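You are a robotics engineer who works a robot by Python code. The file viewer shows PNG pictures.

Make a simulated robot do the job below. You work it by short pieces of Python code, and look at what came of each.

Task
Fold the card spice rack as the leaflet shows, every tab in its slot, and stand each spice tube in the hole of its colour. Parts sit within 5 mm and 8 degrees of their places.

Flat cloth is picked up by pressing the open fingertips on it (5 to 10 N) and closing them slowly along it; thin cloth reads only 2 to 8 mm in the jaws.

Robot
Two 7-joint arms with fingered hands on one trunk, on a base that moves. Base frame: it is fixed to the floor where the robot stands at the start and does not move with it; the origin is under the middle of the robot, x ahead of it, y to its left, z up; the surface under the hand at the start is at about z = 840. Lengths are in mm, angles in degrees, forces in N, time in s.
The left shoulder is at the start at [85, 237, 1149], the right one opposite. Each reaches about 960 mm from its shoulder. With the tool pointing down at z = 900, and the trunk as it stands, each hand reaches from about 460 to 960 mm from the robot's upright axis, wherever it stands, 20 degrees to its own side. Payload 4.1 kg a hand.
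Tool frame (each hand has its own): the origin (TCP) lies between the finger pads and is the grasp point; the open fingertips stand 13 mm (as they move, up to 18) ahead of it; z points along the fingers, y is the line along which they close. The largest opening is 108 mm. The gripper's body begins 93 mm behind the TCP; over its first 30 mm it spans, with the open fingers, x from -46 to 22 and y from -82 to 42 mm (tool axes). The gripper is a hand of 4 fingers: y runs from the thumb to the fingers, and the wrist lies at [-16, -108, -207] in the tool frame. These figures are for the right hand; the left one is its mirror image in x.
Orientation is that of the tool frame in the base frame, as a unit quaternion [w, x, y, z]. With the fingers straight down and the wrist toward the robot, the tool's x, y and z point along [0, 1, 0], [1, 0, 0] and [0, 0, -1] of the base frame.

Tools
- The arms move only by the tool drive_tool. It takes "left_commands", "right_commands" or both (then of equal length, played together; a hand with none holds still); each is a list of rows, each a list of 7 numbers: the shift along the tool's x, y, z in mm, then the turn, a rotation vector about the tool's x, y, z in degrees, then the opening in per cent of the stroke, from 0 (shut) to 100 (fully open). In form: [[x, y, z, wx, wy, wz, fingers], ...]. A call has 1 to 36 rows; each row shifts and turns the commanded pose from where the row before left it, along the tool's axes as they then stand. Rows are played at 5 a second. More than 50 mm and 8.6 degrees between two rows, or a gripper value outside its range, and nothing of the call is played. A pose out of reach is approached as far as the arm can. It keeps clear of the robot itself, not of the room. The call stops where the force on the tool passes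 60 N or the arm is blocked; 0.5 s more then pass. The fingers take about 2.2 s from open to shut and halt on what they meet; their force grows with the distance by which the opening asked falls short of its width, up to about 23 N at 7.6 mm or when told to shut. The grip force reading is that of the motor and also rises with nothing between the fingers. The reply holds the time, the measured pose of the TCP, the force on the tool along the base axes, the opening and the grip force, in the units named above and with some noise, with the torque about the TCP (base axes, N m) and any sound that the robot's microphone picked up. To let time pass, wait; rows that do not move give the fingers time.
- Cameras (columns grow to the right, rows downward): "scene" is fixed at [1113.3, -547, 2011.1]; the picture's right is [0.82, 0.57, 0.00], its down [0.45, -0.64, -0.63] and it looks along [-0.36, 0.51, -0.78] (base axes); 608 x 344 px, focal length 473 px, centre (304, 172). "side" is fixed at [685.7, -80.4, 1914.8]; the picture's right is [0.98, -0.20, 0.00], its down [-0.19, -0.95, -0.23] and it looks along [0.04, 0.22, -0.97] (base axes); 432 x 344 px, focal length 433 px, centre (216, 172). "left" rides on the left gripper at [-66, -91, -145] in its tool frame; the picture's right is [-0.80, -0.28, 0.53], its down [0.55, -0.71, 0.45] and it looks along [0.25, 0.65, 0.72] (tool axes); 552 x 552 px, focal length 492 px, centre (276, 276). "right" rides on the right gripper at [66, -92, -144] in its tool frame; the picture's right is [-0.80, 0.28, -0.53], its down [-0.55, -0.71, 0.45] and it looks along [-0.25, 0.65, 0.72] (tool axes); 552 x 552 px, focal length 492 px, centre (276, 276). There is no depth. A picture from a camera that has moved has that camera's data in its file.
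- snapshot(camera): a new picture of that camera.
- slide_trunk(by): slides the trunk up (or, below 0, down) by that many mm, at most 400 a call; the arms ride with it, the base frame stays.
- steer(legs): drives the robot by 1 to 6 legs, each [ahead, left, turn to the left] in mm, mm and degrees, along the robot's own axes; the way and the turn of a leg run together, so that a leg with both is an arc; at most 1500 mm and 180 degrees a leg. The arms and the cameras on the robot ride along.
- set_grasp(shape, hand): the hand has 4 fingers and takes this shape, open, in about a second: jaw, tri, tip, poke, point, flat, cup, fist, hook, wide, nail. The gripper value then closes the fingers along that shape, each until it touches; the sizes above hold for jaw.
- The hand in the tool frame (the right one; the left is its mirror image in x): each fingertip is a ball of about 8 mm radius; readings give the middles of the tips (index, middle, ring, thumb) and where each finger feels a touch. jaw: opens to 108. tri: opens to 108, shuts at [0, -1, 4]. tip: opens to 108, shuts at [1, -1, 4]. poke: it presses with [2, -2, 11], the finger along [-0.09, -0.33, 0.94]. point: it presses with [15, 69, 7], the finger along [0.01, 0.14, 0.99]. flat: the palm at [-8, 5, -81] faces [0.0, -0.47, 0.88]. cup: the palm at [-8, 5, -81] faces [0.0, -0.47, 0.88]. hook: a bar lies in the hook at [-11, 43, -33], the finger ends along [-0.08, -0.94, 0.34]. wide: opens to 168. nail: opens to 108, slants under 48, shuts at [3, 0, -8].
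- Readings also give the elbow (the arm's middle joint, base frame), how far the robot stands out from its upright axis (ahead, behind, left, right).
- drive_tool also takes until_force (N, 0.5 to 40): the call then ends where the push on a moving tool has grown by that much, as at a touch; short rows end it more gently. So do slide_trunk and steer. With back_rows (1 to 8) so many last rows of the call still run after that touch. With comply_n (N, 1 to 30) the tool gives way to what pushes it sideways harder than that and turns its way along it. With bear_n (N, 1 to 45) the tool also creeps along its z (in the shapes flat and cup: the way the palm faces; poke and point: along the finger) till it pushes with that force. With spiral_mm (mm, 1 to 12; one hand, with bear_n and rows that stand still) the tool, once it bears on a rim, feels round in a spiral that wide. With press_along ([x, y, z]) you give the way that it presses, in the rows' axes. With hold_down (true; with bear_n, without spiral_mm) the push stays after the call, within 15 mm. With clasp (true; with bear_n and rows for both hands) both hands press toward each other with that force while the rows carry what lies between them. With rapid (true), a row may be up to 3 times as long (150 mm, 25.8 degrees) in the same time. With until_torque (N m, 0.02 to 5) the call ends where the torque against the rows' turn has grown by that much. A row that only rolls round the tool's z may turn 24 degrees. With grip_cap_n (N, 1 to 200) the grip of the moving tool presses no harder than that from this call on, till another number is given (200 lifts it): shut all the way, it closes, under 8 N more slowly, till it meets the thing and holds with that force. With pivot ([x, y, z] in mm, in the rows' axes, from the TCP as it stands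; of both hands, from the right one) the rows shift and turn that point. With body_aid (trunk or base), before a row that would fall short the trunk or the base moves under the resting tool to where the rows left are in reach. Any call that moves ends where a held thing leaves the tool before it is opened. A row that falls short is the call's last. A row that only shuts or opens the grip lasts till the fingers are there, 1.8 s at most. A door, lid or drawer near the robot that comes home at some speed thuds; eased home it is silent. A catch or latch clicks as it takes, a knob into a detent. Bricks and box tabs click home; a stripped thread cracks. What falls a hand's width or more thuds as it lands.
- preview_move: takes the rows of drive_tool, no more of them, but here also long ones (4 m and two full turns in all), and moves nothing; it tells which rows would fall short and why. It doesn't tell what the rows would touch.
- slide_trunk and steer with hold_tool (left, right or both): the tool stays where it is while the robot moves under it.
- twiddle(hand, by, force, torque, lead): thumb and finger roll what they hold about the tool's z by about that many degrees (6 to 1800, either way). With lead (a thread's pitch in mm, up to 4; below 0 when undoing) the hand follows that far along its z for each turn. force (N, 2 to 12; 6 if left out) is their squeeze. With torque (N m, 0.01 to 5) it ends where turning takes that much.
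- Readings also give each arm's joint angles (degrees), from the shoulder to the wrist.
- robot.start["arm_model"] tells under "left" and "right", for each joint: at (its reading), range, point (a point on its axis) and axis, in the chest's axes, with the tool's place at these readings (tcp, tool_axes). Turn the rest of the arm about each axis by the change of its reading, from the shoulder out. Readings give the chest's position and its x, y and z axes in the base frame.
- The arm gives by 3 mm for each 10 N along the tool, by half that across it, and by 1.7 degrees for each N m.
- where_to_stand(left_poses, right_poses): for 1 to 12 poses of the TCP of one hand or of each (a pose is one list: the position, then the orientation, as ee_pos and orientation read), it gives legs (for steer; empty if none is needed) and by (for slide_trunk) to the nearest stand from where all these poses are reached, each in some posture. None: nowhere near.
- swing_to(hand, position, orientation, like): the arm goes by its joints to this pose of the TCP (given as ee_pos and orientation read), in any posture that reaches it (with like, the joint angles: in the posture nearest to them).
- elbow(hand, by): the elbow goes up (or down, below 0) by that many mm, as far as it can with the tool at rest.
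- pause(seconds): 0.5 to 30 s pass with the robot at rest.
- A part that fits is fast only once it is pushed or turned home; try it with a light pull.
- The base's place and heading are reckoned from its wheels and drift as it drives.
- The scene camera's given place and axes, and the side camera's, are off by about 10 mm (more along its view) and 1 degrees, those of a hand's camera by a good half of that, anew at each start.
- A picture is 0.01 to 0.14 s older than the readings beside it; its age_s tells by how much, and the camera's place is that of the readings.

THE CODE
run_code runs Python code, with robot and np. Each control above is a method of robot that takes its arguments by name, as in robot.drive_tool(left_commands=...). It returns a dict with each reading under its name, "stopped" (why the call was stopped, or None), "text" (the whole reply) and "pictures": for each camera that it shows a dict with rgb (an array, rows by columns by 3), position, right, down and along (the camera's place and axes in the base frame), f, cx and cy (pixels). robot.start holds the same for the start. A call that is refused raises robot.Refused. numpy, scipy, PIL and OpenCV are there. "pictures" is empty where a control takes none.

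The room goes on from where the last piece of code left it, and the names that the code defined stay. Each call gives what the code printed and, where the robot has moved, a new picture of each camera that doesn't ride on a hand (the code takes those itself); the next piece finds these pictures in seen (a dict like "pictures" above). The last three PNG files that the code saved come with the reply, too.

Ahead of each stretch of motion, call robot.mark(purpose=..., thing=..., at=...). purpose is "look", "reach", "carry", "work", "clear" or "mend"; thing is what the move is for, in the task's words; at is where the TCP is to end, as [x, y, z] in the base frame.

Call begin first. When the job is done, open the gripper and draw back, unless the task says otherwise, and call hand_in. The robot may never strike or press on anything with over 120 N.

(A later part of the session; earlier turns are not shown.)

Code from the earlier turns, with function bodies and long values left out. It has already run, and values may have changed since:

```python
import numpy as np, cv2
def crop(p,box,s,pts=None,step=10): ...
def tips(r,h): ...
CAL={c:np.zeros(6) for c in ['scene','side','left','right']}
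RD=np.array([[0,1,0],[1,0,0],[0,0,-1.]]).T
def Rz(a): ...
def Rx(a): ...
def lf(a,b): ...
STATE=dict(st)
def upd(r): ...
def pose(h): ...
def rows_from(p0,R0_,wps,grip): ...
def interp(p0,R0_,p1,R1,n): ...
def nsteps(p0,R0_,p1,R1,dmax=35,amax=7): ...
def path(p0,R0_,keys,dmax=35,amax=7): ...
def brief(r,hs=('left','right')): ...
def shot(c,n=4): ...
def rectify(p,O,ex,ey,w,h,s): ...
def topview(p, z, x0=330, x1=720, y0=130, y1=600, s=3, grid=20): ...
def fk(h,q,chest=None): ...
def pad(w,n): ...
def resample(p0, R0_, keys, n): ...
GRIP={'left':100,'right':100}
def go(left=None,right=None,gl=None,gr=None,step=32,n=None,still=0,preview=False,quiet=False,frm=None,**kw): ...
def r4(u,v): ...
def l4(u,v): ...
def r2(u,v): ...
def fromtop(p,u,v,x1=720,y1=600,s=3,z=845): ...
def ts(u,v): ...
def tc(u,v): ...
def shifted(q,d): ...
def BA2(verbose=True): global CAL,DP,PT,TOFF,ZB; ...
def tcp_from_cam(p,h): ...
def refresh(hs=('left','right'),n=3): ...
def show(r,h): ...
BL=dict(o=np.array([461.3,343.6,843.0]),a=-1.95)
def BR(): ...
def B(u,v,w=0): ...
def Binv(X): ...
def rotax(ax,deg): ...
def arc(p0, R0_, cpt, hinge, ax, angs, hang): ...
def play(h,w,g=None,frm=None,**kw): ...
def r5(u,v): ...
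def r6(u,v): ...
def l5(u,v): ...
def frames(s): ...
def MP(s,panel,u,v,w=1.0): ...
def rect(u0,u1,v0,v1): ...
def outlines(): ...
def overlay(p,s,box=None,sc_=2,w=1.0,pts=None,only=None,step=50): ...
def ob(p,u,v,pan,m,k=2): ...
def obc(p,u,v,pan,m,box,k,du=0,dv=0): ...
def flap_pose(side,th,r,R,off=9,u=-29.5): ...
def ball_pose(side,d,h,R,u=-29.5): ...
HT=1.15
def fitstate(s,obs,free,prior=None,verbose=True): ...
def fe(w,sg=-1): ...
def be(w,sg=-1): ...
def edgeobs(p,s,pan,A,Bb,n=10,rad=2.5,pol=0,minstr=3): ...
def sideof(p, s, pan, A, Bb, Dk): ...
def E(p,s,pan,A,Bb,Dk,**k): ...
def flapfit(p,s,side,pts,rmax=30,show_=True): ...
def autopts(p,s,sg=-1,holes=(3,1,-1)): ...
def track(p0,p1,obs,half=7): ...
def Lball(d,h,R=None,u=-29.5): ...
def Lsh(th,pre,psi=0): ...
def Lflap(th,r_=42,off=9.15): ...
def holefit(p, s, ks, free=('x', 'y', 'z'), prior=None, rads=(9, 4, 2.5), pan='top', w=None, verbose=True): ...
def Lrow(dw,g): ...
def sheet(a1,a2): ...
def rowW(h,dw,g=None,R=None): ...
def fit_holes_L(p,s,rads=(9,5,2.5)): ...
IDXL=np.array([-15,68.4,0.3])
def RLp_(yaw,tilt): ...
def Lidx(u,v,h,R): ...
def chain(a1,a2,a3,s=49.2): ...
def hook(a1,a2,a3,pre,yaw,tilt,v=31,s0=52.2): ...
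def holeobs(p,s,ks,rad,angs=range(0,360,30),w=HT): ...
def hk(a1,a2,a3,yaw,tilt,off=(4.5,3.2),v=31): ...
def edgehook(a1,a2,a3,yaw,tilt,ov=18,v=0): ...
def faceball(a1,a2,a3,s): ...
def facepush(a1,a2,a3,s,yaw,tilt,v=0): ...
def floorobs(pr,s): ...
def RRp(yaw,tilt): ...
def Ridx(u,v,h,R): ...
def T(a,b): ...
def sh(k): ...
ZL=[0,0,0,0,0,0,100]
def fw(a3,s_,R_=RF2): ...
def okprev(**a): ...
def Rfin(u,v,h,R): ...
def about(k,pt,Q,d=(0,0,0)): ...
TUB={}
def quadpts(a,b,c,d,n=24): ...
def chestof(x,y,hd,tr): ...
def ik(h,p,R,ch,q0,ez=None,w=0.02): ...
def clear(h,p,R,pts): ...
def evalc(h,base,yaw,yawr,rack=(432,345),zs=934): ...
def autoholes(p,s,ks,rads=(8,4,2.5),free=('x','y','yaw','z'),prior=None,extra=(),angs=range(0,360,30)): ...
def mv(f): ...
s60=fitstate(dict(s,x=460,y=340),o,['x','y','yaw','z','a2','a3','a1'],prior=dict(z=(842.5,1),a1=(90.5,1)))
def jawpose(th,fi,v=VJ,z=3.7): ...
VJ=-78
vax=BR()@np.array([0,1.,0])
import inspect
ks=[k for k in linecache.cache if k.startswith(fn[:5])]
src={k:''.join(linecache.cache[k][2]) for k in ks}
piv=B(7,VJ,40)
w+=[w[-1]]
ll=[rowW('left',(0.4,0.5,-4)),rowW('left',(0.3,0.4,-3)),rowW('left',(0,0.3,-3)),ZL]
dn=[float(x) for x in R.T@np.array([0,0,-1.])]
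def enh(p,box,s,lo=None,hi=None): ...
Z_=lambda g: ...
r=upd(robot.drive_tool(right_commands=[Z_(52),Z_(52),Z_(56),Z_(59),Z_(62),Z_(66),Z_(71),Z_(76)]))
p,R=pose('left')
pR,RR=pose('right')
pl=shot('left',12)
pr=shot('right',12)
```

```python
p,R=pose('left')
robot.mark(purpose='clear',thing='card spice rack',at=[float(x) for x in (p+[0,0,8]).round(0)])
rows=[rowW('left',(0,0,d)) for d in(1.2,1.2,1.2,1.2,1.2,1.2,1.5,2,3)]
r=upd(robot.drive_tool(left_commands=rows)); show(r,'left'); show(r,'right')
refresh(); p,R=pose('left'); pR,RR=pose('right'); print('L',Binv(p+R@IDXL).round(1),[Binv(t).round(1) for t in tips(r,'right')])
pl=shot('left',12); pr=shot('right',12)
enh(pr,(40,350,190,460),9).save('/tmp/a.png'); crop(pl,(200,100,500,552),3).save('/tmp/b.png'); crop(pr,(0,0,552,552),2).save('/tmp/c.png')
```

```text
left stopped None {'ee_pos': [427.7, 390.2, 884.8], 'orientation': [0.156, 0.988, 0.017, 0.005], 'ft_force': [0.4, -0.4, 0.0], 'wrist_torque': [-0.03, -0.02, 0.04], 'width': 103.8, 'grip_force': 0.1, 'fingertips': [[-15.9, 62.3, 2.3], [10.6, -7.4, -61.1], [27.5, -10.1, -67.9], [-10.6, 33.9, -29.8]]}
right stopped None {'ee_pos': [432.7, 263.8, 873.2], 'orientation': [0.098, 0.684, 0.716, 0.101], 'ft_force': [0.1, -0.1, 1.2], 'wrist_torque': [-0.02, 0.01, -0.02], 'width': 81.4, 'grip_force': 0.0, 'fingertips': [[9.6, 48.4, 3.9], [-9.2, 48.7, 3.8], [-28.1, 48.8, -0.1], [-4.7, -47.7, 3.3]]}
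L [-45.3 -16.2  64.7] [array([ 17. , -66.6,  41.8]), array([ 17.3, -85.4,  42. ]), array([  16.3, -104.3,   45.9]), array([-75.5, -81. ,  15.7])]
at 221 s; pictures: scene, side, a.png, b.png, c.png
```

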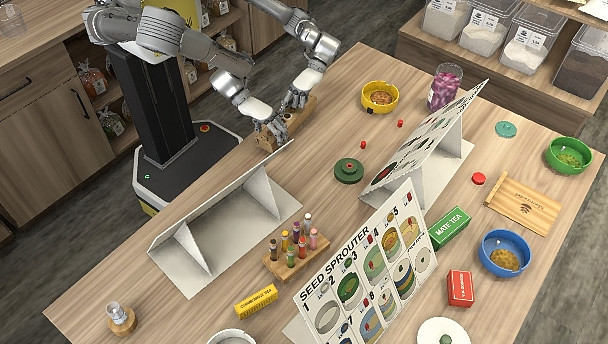

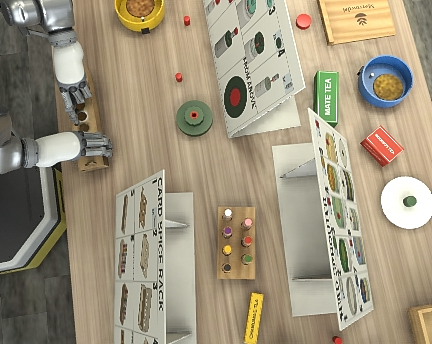

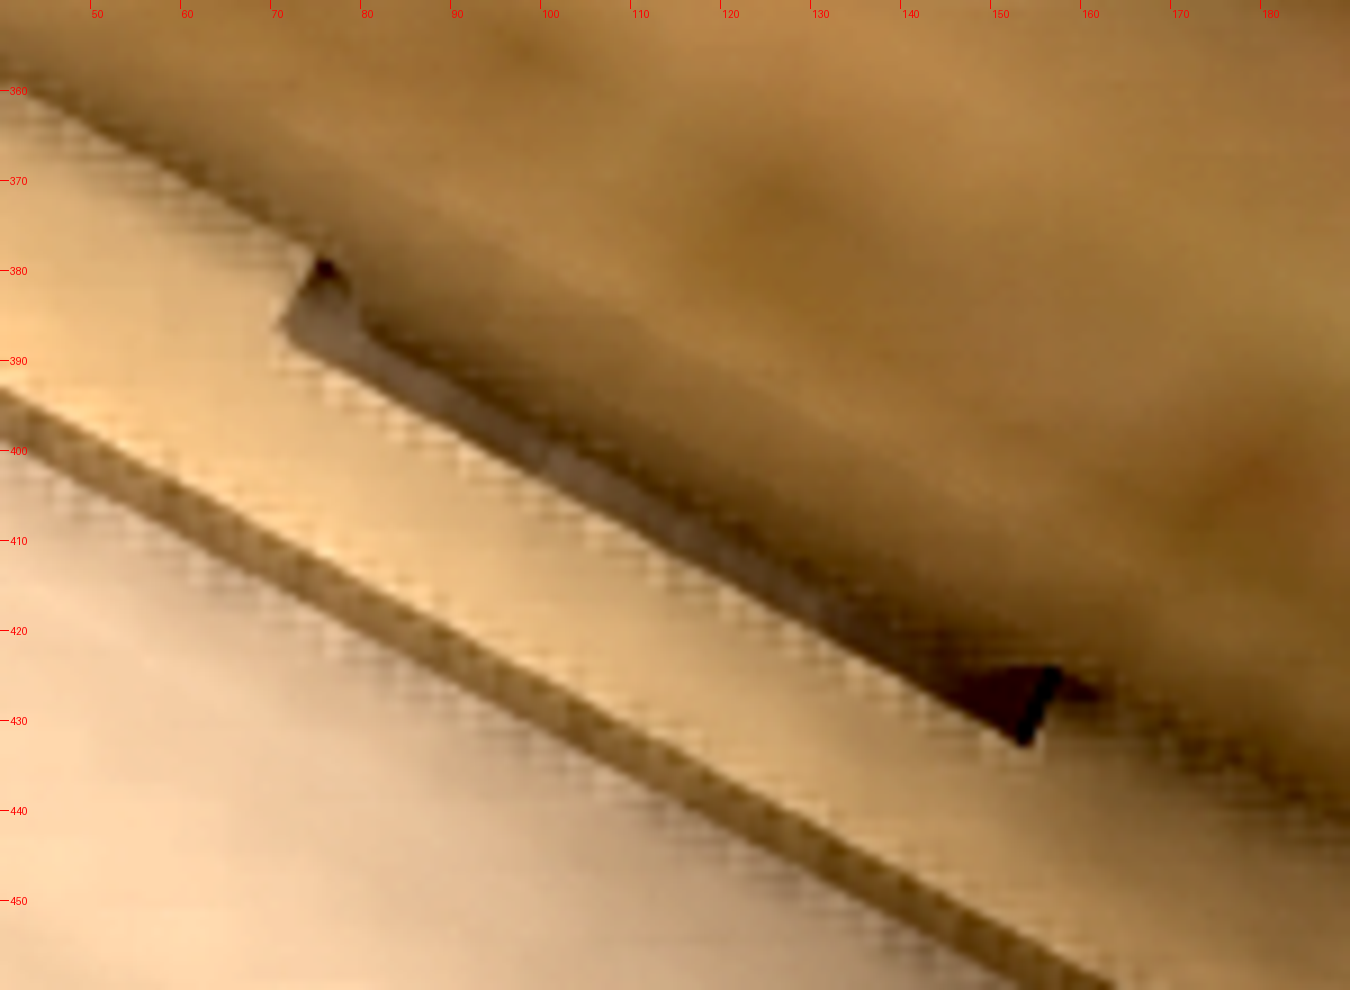

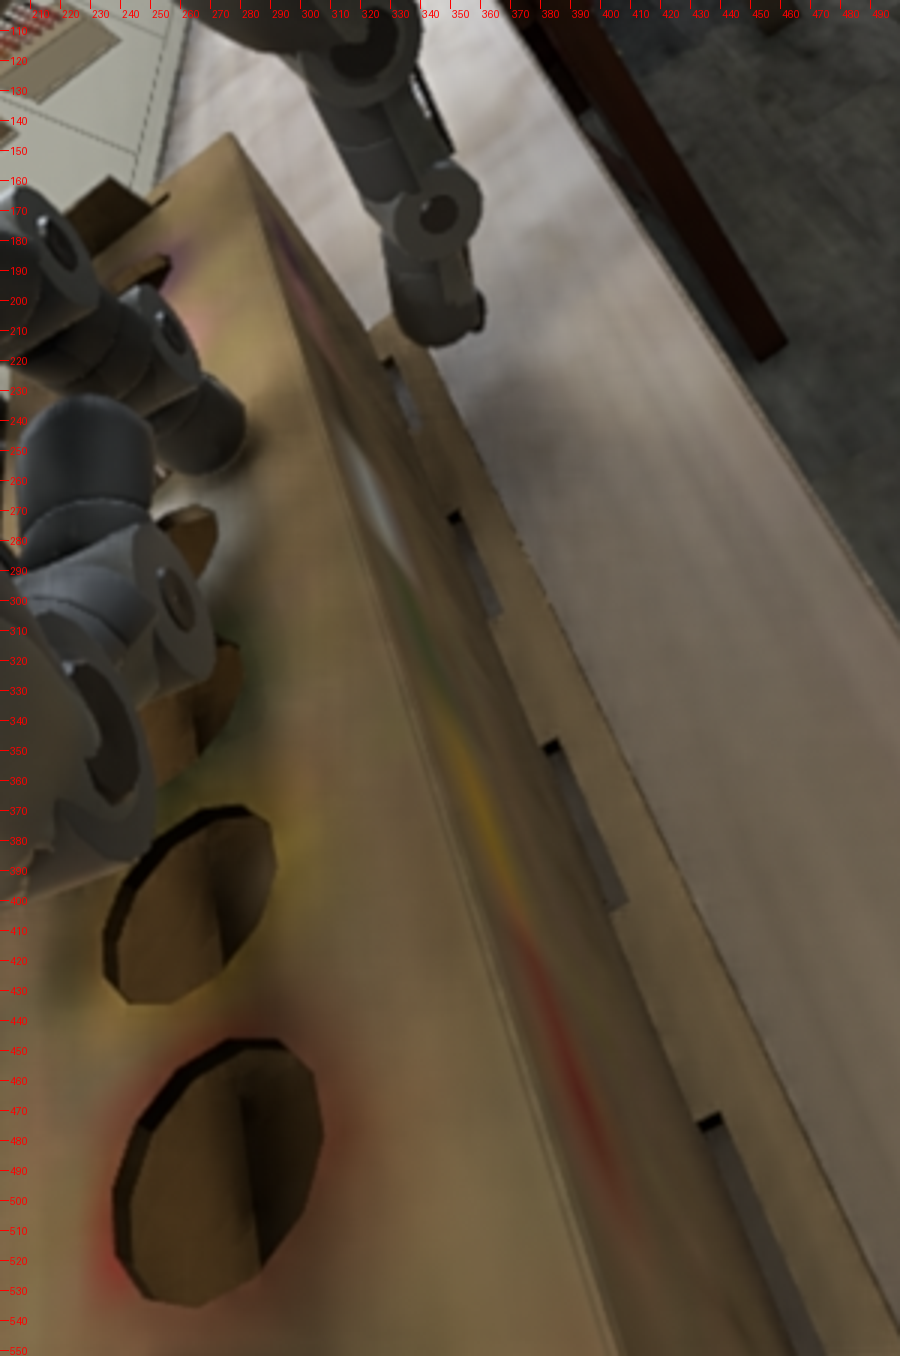

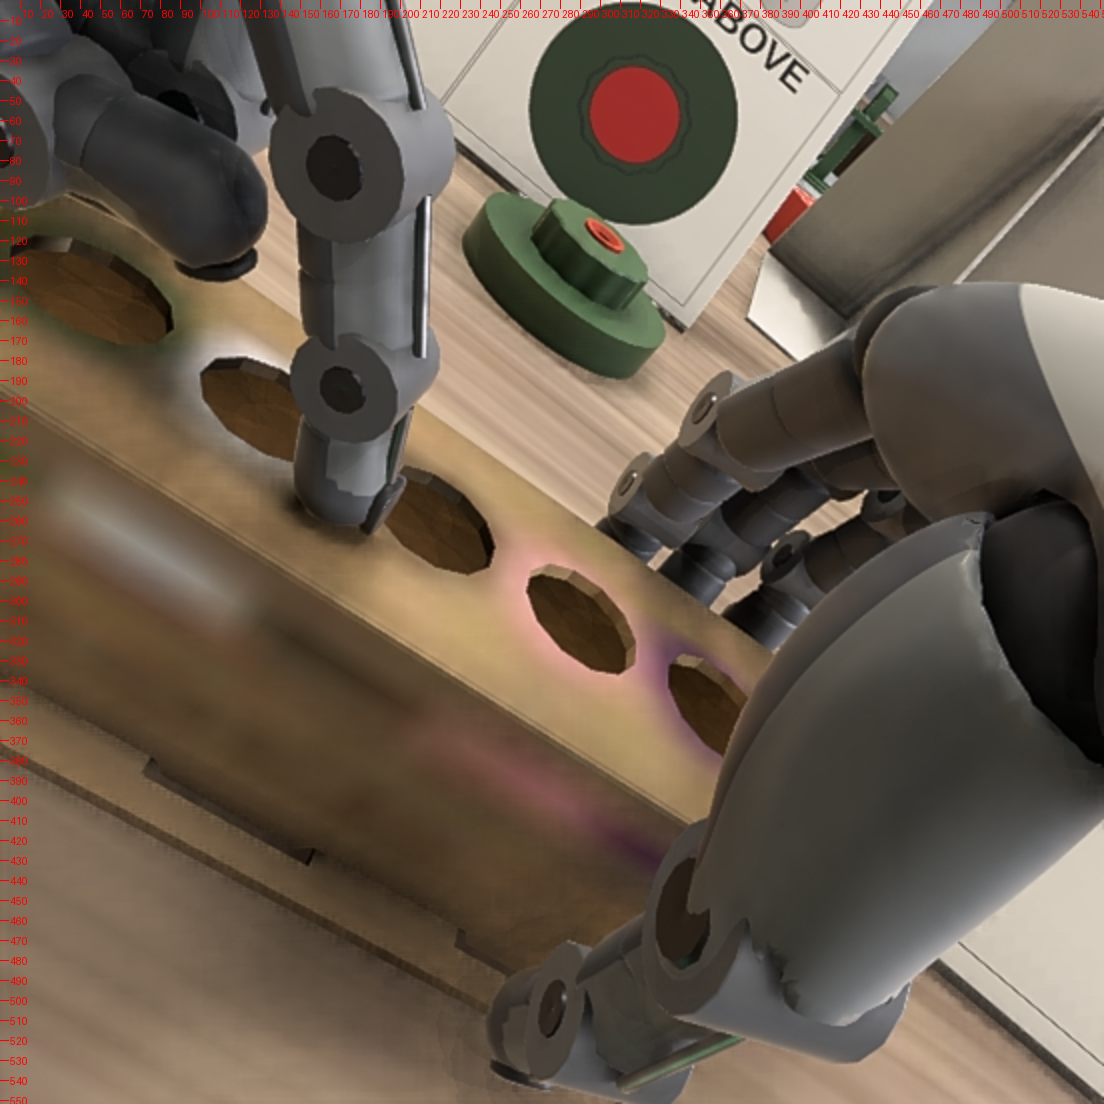

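```python
print(CAL)
s=dict(s60,a1=90,a2=90,a3=90,z=841.3,y=343)
ex=[obc(pr,278,330,'floor',(-62.4,-15.3,HT),(40,350),9),obc(pr,1027,747,'floor',(-62.4,-46.7,HT),(40,350),9)]
s61=autoholes(pr,s,[-2,-1],extra=ex)
s61l=autoholes(pl,s61,[2,3])
overlay(pr,s61,None,2,-HT).save('/tmp/a.png'); overlay(pl,s61l,(200,100,500,552),3,-HT).save('/tmp/b.png')
```

```text
{'scene': array([ 7.40111803,  2.94833862,  2.31448705, -0.32628805,  0.21023436,
       -0.94669518]), 'side': array([ 3.53484558, -3.08951432, -0.59400729, -0.62041905, -0.23335853,
       -0.1439126 ]), 'left': array([-0.65357985,  0.36770019,  5.62545197, -0.47075183, -0.21989229,
       -0.13836672]), 'right': array([-6.29046656, -1.4778396 , -7.119103  ,  0.13845676, -0.23717076,
        0.17013317])}
44 {'x': 461.32, 'y': 346.37, 'yaw': 1.88, 'z': 842.67}
43 {'x': 458.83, 'y': 347.36, 'yaw': 1.72, 'z': 843.74}
at 221 s; pictures: a.png, b.png
```

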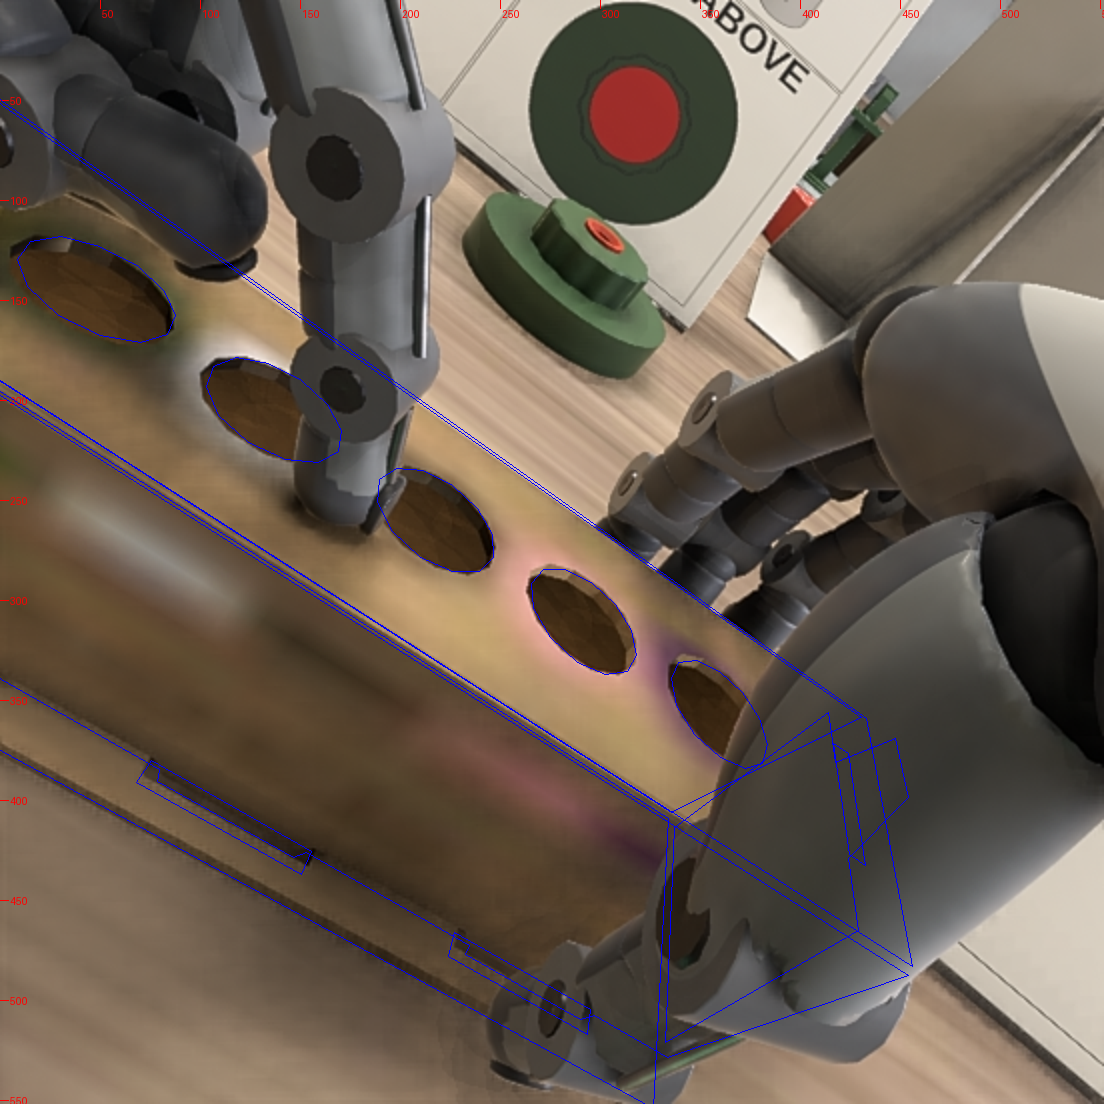

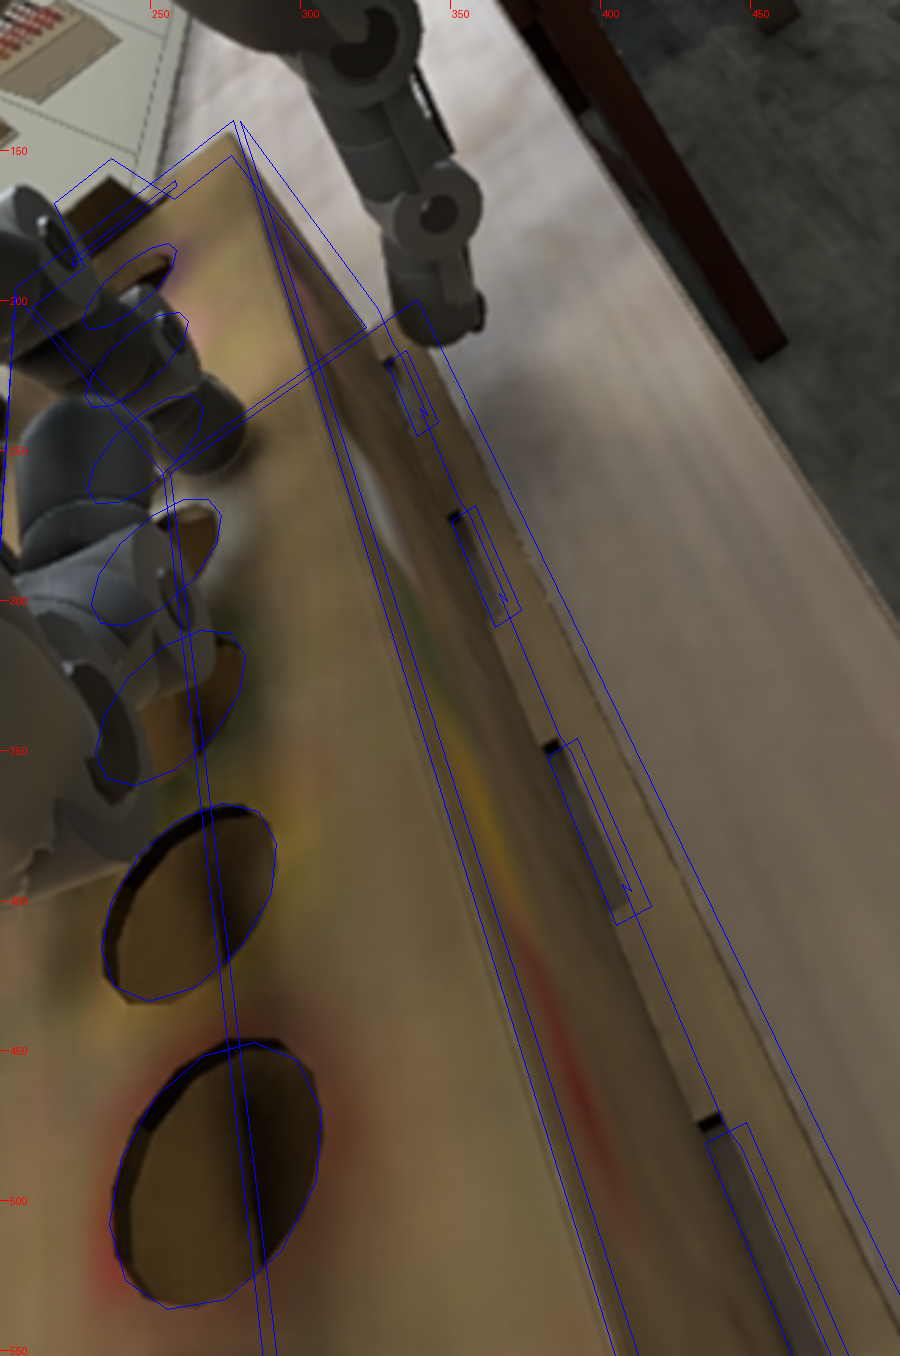

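```python
BL['o']=np.array([460.5,346.5,841.1]); BL['a']=1.8
print(STATE['right_joint angles'],STATE['left_joint angles'])
def evalc2(base,yaw,yawr,zs=937):
    ch=chestof(*base); q0=np.array([100,40,-100,80,-140,70,-80.]); out=[]
    poses=[(k,np.r_[TUB[k][:2],zs],Rz(yaw)@RD) for k in('black','yellow','white','green','pink')]+[('up',np.r_[TUB['black'][:2],1075],Rz(yaw)@RD)]+[('r%d'%v,B(-30,v,hh),Rz(yawr)@RD) for v,hh in((93,90),(-93,90),(-93,215),(93,215))]
    for k,p,R in poses:
        o=[]
        for ez in(800,None,1800):
            q,e,pts=ik('right',p,R,ch,q0,ez); c=clear('right',p,R,pts); kk=sorted(c,key=c.get)[:2]
            o.append('%s ez%d %s'%('ok' if e<3 else 'NO%d'%e,pts[3][2],' '.join(a+str(c[a]) for a in kk))+(' q'+str(q.round().astype(int).tolist()) if ez is None else ''))
        out.append(k+': '+' | '.join(o))
    print(base,yaw,yawr); print('   '+'\n   '.join(out))
evalc2((0,310,0,285),-70,-10)
evalc2((0,310,0,200),-70,-10)
evalc2((0,310,0,285),-78,-15)
```

```text
[112.9, 36.3, -121.2, 118.4, -144.6, 63.1, -49.8] [41.5, 34.8, -27.4, 108.0, 87.2, -73.0, -31.9]
(0, 310, 0, 285) -70 -10
   black: ok ez1225 fore6 wrist19 | ok ez1345 fore17 wrist19 q[67, 43, -95, 53, -122, 67, -69] | ok ez1409 fore17 wrist19
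   yellow: ok ez1228 fore7 wrist21 | ok ez1339 fore19 wrist21 q[68, 39, -94, 51, -122, 69, -68] | ok ez1405 fore19 wrist21
   white: ok ez1237 fore10 wrist24 | ok ez1325 fore20 wrist24 q[69, 30, -91, 44, -123, 73, -68] | ok ez1388 fore23 wrist24
   green: ok ez1250 fore24 wrist62 | ok ez1320 fore41 wrist62 q[66, 34, -88, 34, -122, 65, -81] | ok ez1366 fore48 wrist62
   pink: ok ez1264 fore29 wrist65 | ok ez1309 fore41 wrist65 q[68, 24, -85, 25, -124, 68, -81] | ok ez1342 fore46 wrist65
   up: ok ez1255 hand75 wrist102 | ok ez1443 hand75 wrist102 q[80, 54, -97, 68, -115, 76, -70] | ok ez1531 hand75 wrist102
   r93: ok ez1194 upper195 fore200 | ok ez1309 upper231 fore236 q[76, 1, -101, 89, -141, 87, -53] | ok ez1457 hand271 wrist331
   r-93: ok ez1221 hand115 upper188 | ok ez1324 hand115 wrist204 q[71, 26, -106, 114, -152, 86, -51] | ok ez1459 hand115 wrist204
   r-93: ok ez1179 hand169 upper199 | ok ez1434 hand169 wrist263 q[86, 31, -102, 126, -137, 90, -49] | ok ez1589 hand169 wrist263
   r93: ok ez1229 upper191 fore196 | ok ez1411 upper300 fore304 q[90, 6, -94, 100, -128, 92, -52] | ok ez1587 hand307 wrist376
(0, 310, 0, 200) -70 -10
   black: ok ez1157 fore-5 wrist19 | ok ez1323 fore16 wrist19 q[75, 50, -96, 64, -118, 72, -69] | ok ez1403 fore17 wrist19
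   yellow: ok ez1160 fore-3 wrist21 | ok ez1317 fore17 wrist21 q[76, 46, -95, 62, -118, 75, -67] | ok ez1400 fore19 wrist21
   white: ok ez1170 fore-2 wrist24 | ok ez1302 fore19 wrist24 q[77, 37, -93, 56, -118, 79, -66] | ok ez1387 fore23 wrist24
   green: ok ez1181 fore4 wrist62 | ok ez1299 fore38 wrist62 q[74, 43, -91, 49, -118, 72, -78] | ok ez1368 fore49 wrist62
   pink: ok ez1192 fore10 wrist65 | ok ez1287 fore38 wrist65 q[75, 34, -89, 42, -119, 76, -77] | ok ez1353 fore49 wrist65
   up: ok ez1198 hand75 wrist102 | ok ez1408 hand75 wrist102 q[87, 59, -96, 73, -111, 81, -73] | ok ez1506 hand75 wrist102
   r93: ok ez1116 upper150 fore155 | ok ez1292 upper206 fore211 q[85, 4, -97, 97, -132, 91, -52] | ok ez1464 hand271 wrist331
   r-93: ok ez1107 hand115 upper156 | ok ez1307 hand115 upper192 q[81, 30, -102, 123, -142, 90, -50] | ok ez1462 hand115 wrist204
   r-93: ok ez1232 upper152 fore157 | ok ez1428 hand169 wrist263 q[97, 36, -97, 131, -125, 89, -50] | ok ez1595 hand169 wrist263
   r93: ok ez1255 upper173 fore178 | ok ez1401 upper290 fore295 q[100, 10, -90, 105, -118, 93, -52] | ok ez1578 hand307 wrist376
(0, 310, 0, 285) -78 -15
   black: ok ez1230 fore10 wrist29 | ok ez1336 fore24 wrist29 q[67, 41, -92, 48, -120, 71, -66] | ok ez1399 fore27 wrist29
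   yellow: ok ez1233 fore11 wrist31 | ok ez1331 fore25 wrist31 q[68, 37, -91, 46, -121, 73, -65] | ok ez1393 fore29 wrist31
   white: ok ez1244 fore15 wrist35 | ok ez1317 fore27 wrist35 q[69, 27, -89, 38, -122, 77, -65] | ok ez1373 fore32 wrist34
   green: ok ez1261 fore31 wrist73 | ok ez1311 fore44 wrist73 q[66, 31, -85, 27, -122, 68, -79] | ok ez1347 fore52 wrist73
   pink: ok ez1278 fore38 cam67 | ok ez1301 fore43 cam67 q[68, 18, -80, 12, -126, 69, -81] | ok ez1312 fore46 cam67
   up: ok ez1263 hand75 wrist106 | ok ez1435 hand75 wrist106 q[79, 52, -95, 65, -114, 80, -66] | ok ez1523 hand75 wrist106
   r93: ok ez1191 upper197 fore202 | ok ez1306 upper232 fore237 q[75, 0, -101, 87, -139, 89, -51] | ok ez1454 hand271 wrist336
   r-93: ok ez1213 hand115 upper188 | ok ez1320 hand115 wrist207 q[71, 25, -105, 112, -149, 89, -48] | ok ez1460 hand115 wrist207
   r-93: ok ez1219 hand170 upper188 | ok ez1426 hand170 wrist265 q[85, 30, -100, 125, -135, 93, -46] | ok ez1590 hand170 wrist265
   r93: ok ez1256 upper197 fore202 | ok ez1407 upper299 fore304 q[90, 4, -94, 99, -126, 94, -48] | ok ez1586 hand307 wrist381
at 221 s; pictures: none, as the robot has not moved
```

```python
def RT(yaw,tilt=4): return Rz(yaw)@Rx(-tilt)@RD
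print(RT(-70).round(2), 'wrist',(RT(-70)@np.array([-16,-108,-207])).round(),(RT(-70,0)@np.array([-16,-108,-207])).round())
def evalc3(base,yaw,yawr,tilt,zs=937):
    ch=chestof(*base); q0=np.array([100,40,-100,80,-140,70,-80.]); out=[]
    poses=[(k,np.r_[TUB[k][:2],zs],RT(yaw,tilt)) for k in('black','white','green','pink')]+[('r%d'%v,B(-30,v,hh),RT(yawr,tilt)) for v,hh in((93,90),(-93,215))]
    for k,p,R in poses:
        o=[]
        for ez in(800,None,1800):
            q,e,pts=ik('right',p,R,ch,q0,ez); c=clear('right',p,R,pts); kk=sorted(c,key=c.get)[:2]
            o.append('%s ez%d %s'%('ok' if e<3 else 'NO%d'%e,pts[3][2],' '.join(a+str(c[a]) for a in kk))+(' q'+str(q.round().astype(int).tolist()) if ez is None else ''))
        out.append(k+': '+' | '.join(o))
    print(base,yaw,yawr,tilt); print('   '+'\n   '.join(out))
evalc3((0,290,0,260),-70,-10,4)
evalc3((0,280,0,275),-70,-12,5)
evalc3((0,260,0,275),-70,-15,5)
ps=shot('scene',8); pd=shot('side',8)
crop(ps,(110,90,290,260),5).save('/tmp/a.png'); crop(pd,(0,120,140,344),4).save('/tmp/b.png')
```

```text
[[ 0.94  0.34 -0.07]
 [ 0.34 -0.94 -0.02]
 [-0.07  0.   -1.  ]] wrist [-38. 101. 208.] [-52.  96. 207.]
(0, 290, 0, 260) -70 -10 4
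   black: ok ez1210 fore7 wrist30 | ok ez1333 fore25 wrist30 q[70, 42, -94, 53, -119, 73, -72] | ok ez1401 fore28 wrist30
   white: ok ez1225 fore13 wrist35 | ok ez1311 fore28 wrist35 q[72, 28, -90, 42, -121, 78, -72] | ok ez1375 fore32 wrist35
   green: ok ez1238 fore25 wrist73 | ok ez1307 fore45 wrist74 q[69, 33, -88, 34, -121, 71, -84] | ok ez1355 fore55 wrist73
   pink: ok ez1256 fore32 cam72 | ok ez1295 fore44 cam72 q[71, 22, -84, 23, -124, 73, -85] | ok ez1325 fore51 cam72
   r93: ok ez1173 upper188 fore193 | ok ez1306 upper233 fore238 q[80, -3, -100, 85, -134, 89, -57] | ok ez1450 hand275 wrist339
   r-93: ok ez1250 upper170 hand171 | ok ez1430 hand171 wrist266 q[90, 27, -99, 123, -129, 92, -51] | ok ez1594 hand171 wrist266
(0, 280, 0, 275) -70 -12 5
   black: ok ez1223 fore11 wrist32 | ok ez1334 fore27 wrist32 q[69, 39, -93, 50, -120, 73, -73] | ok ez1399 fore30 wrist32
   white: ok ez1240 fore17 wrist38 | ok ez1312 fore29 wrist38 q[71, 24, -89, 37, -122, 78, -74] | ok ez1368 fore34 wrist38
   green: ok ez1254 fore31 wrist76 | ok ez1309 fore47 wrist77 q[68, 29, -86, 29, -122, 70, -85] | ok ez1348 fore55 wrist76
   pink: ok ez1274 fore38 cam70 | ok ez1297 fore45 cam70 q[70, 15, -80, 11, -127, 71, -90] | ok ez1297 fore45 cam70
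   r93: ok ez1187 upper201 fore206 | ok ez1308 upper242 fore247 q[78, -6, -100, 80, -134, 89, -58] | ok ez1439 hand277 wrist342
   r-93: ok ez1265 hand172 upper178 | ok ez1430 hand172 wrist268 q[89, 24, -100, 120, -129, 93, -50] | ok ez1595 hand172 wrist268
(0, 260, 0, 275) -70 -15 5
   black: ok ez1223 fore11 wrist32 | ok ez1332 fore27 wrist32 q[69, 37, -93, 50, -120, 74, -72] | ok ez1399 fore30 wrist32
   white: ok ez1242 fore17 wrist38 | ok ez1310 fore29 wrist38 q[71, 22, -88, 36, -122, 79, -74] | ok ez1364 fore34 wrist38
   green: ok ez1254 fore31 wrist76 | ok ez1308 fore47 wrist77 q[69, 28, -86, 29, -122, 72, -84] | ok ez1348 fore56 wrist76
   pink: ok ez1274 fore38 cam70 | ok ez1296 fore44 cam70 q[71, 12, -77, 7, -129, 70, -91] | ok ez1310 fore48 cam70
   r93: ok ez1189 upper209 fore214 | ok ez1304 upper246 fore251 q[78, -9, -99, 74, -133, 90, -58] | ok ez1423 hand277 wrist345
   r-93: ok ez1282 hand172 upper182 | ok ez1426 hand172 wrist269 q[90, 21, -99, 116, -126, 95, -48] | ok ez1595 hand172 wrist269
at 221 s; pictures: a.png, b.png
```

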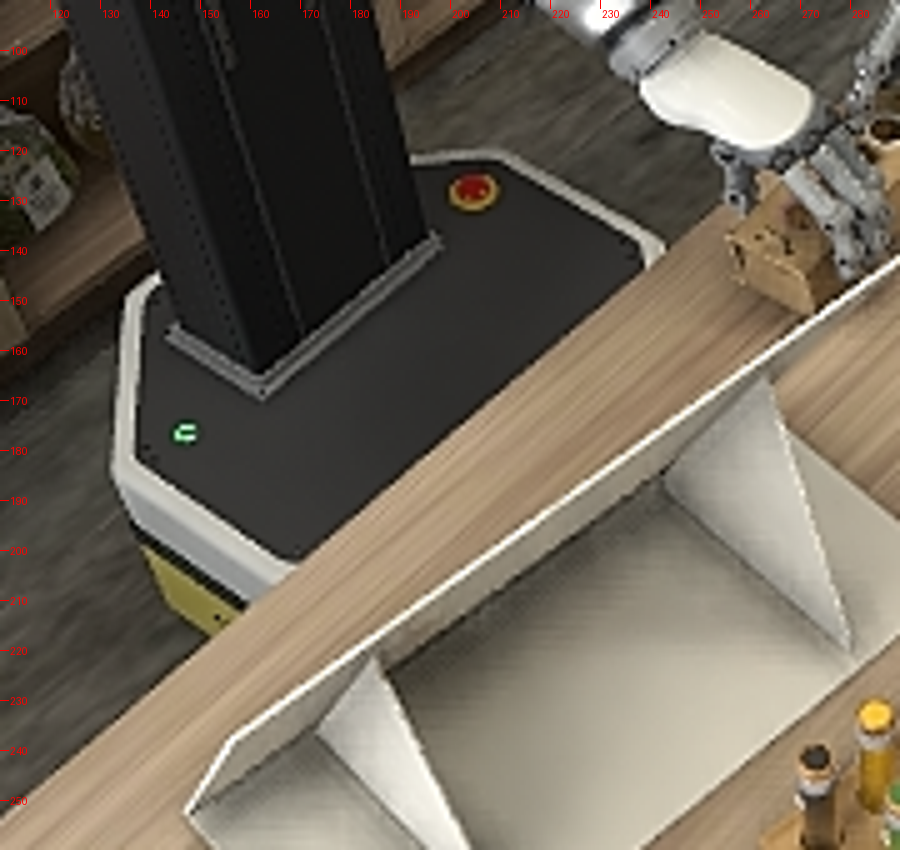

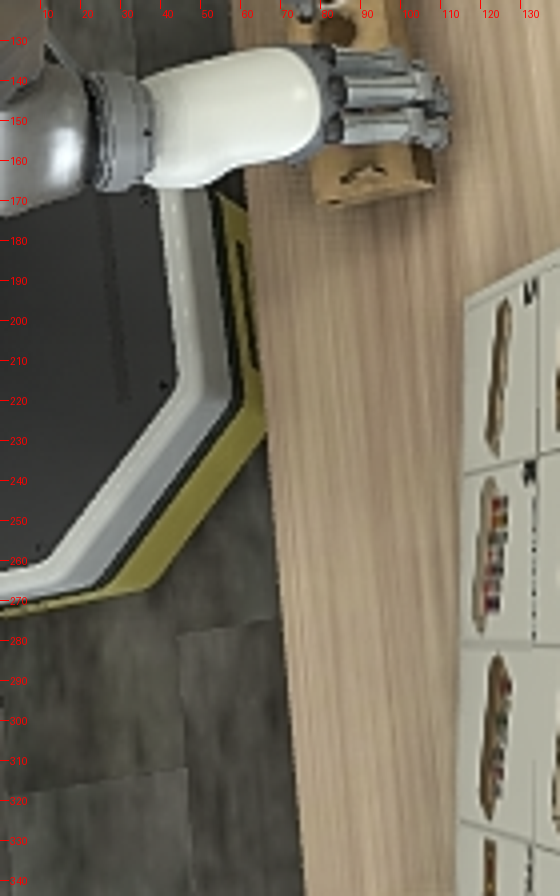

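```python
pR,RR=pose('right')
robot.mark(purpose='clear',thing='card spice rack',at=[float(x) for x in (pR+[0,0,255]).round(0)])
r=upd(robot.slide_trunk(by=255)); show(r,'right'); show(r,'left'); print(r['chest position'],r['robot x, y, heading'])
pl=shot('left',8); pr=shot('right',8); ps=shot('scene',8); pd=shot('side',8)
crop(pl,(0,0,552,552),2).save('/tmp/a.png'); crop(pr,(0,0,552,552),2).save('/tmp/b.png'); crop(pd,(55,70,135,180),9).save('/tmp/c.png')
```

```text
right stopped None {'ee_pos': [432.2, 264.0, 1126.6], 'orientation': [0.097, 0.684, 0.716, 0.101], 'ft_force': [-0.8, -0.1, -0.6], 'wrist_torque': [0.0, 0.0, 0.0], 'width': 81.4, 'grip_force': 0.0, 'fingertips': [[9.6, 48.4, 3.9], [-9.2, 48.7, 3.8], [-28.1, 48.8, -0.1], [-4.7, -47.7, 3.3]]}
left stopped None {'ee_pos': [429.1, 390.6, 1141.5], 'orientation': [0.155, 0.988, 0.017, 0.005], 'ft_force': [-0.6, -0.6, -0.6], 'wrist_torque': [0.01, -0.03, -0.01], 'width': 103.8, 'grip_force': 0.0, 'fingertips': [[-14.9, 67.6, -0.3], [10.6, -7.4, -61.1], [27.5, -10.1, -67.9], [-10.6, 33.9, -29.8]]}
[-163.8, 340.9, 1393.1] [-170.5, 340.5, 0.4]
at 224 s; pictures: scene, side, a.png, b.png, c.png
```

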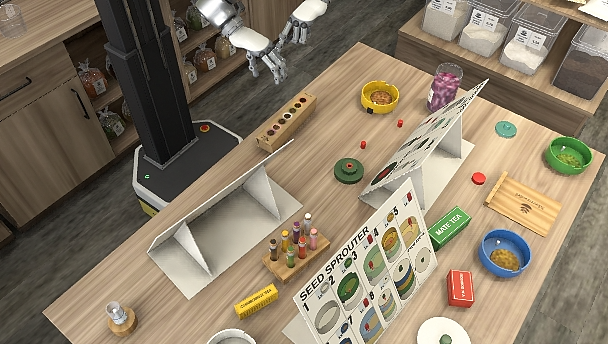

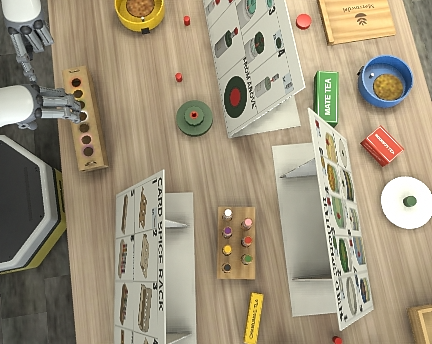

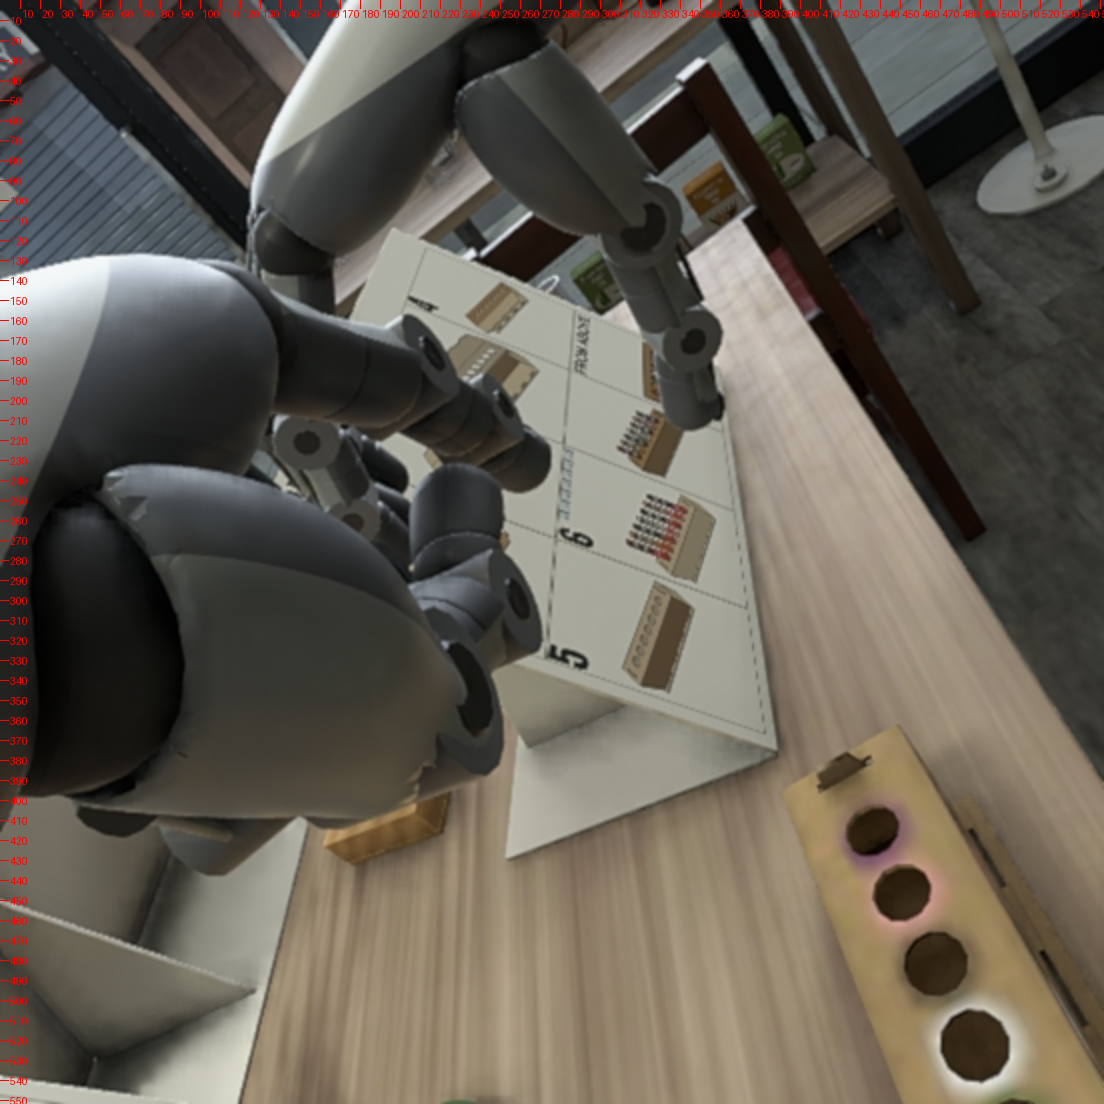

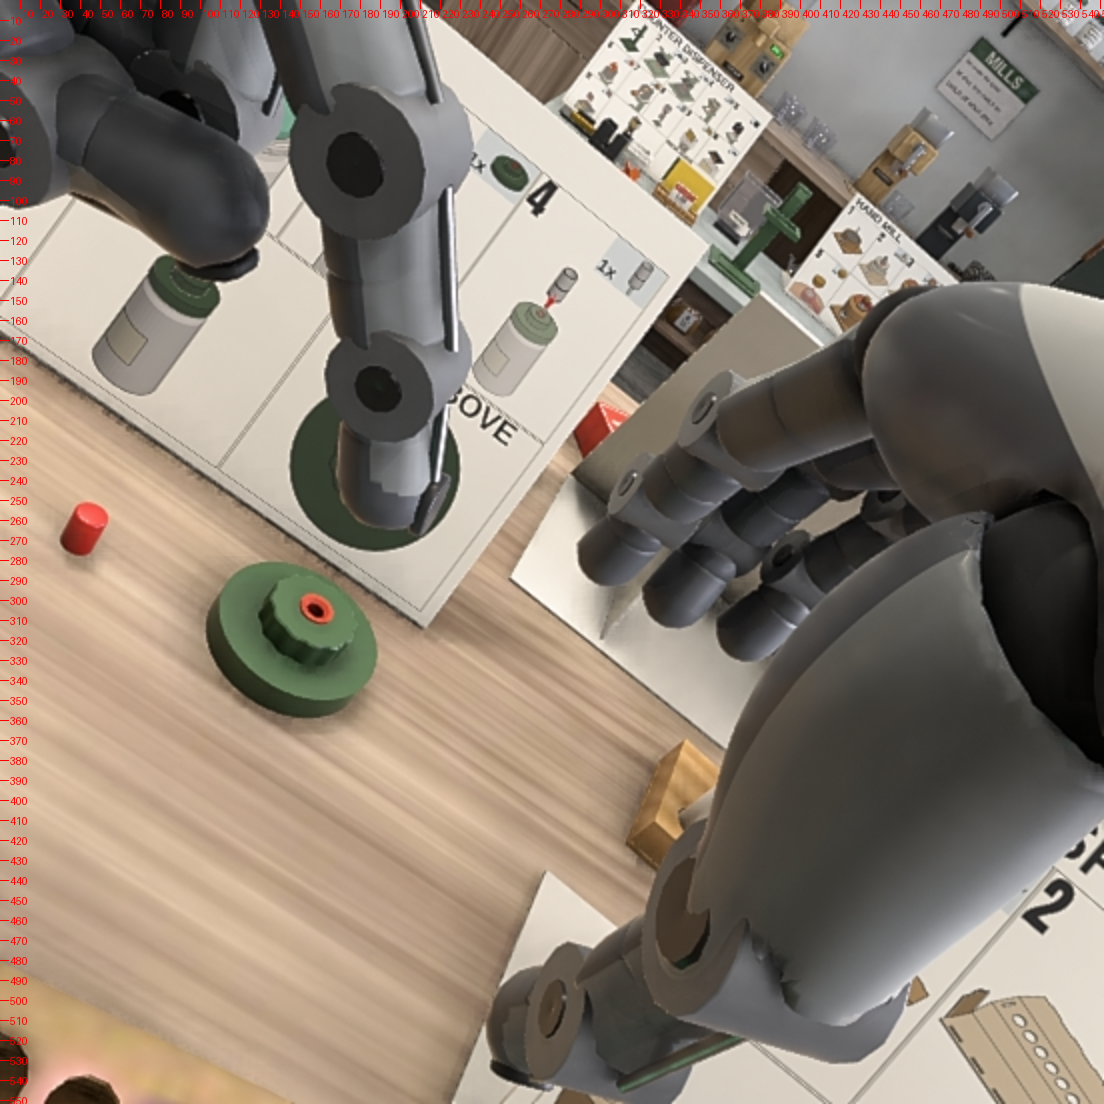

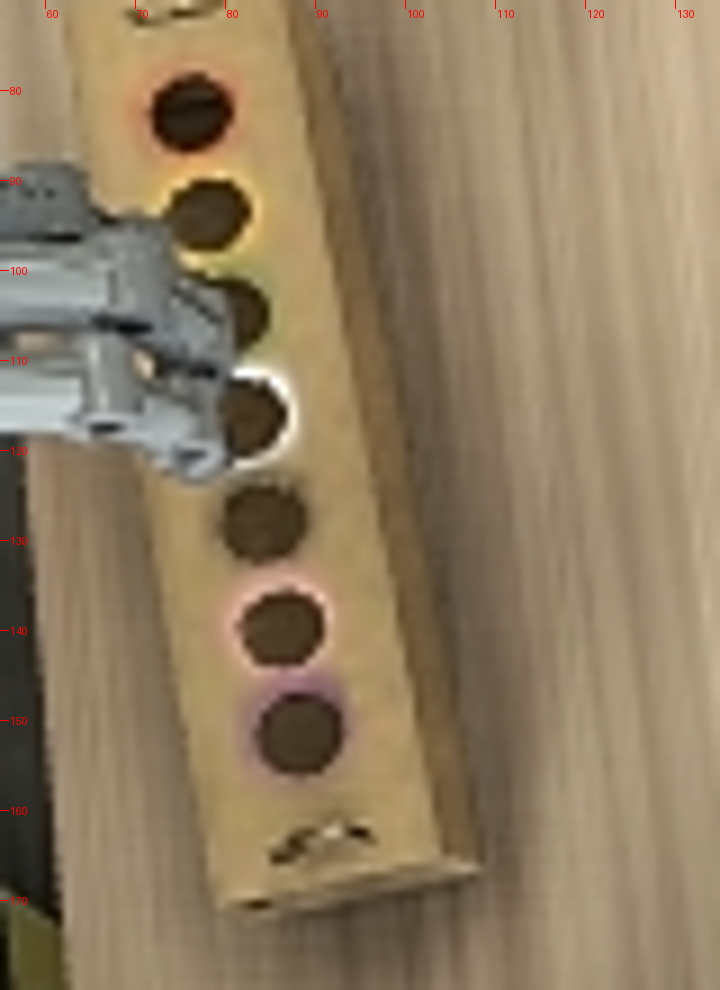

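```python
PRE=dict(pl=pl,pr=pr,ps=ps,pd=pd)
pR,RR=pose('right')
robot.mark(purpose='reach',thing='black spice tube',at=[float(x) for x in (pR+[170,-48,0]).round(0)])
r=upd(robot.steer(legs=[[170,-49,0]])); show(r,'right'); show(r,'left'); print(r['chest position'],r['robot x, y, heading'],r['stands out'])
r=upd(robot.set_grasp(shape='tri',hand='right')); show(r,'right'); GRIP['right']=100
pl=shot('left',8); pr=shot('right',8); ps=shot('scene',8); pd=shot('side',8)
crop(pl,(0,0,552,552),2,pts=list(TUB.values())).save('/tmp/a.png'); crop(pr,(0,0,552,552),2,pts=list(TUB.values())).save('/tmp/b.png')
```

```text
right stopped None {'ee_pos': [609.2, 216.6, 1127.8], 'orientation': [0.098, 0.682, 0.718, 0.102], 'ft_force': [-0.7, -0.1, 0.1], 'wrist_torque': [0.02, 0.04, -0.01], 'width': 81.4, 'grip_force': 0.0, 'fingertips': [[9.6, 48.4, 3.9], [-9.2, 48.7, 3.8], [-28.1, 48.8, -0.1], [-4.7, -47.7, 3.3]]}
left stopped None {'ee_pos': [605.2, 344.8, 1141.4], 'orientation': [0.154, 0.988, 0.019, 0.006], 'ft_force': [0.3, 0.1, -0.2], 'wrist_torque': [0.03, 0.0, -0.01], 'width': 103.8, 'grip_force': 0.1, 'fingertips': [[-14.9, 67.6, -0.3], [10.6, -7.4, -61.1], [27.5, -10.1, -67.9], [-10.6, 33.9, -29.8]]}
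[11.6, 292.1, 1393.7] [1.6, 291.5, 0.4] [669.0, 289.0, 494.0, 363.0]
right stopped None {'ee_pos': [609.0, 216.8, 1127.9], 'orientation': [0.098, 0.682, 0.718, 0.102], 'ft_force': [-0.1, 0.1, 0.1], 'wrist_torque': [-0.02, -0.02, 0.01], 'width': 105.1, 'grip_force': 0.0, 'fingertips': [[9.4, 60.8, 3.8], [-8.9, 60.8, 3.6], [-27.3, -8.0, -54.8], [-6.9, -60.3, 2.1]]}
at 228 s; pictures: scene, side, a.png, b.png
```

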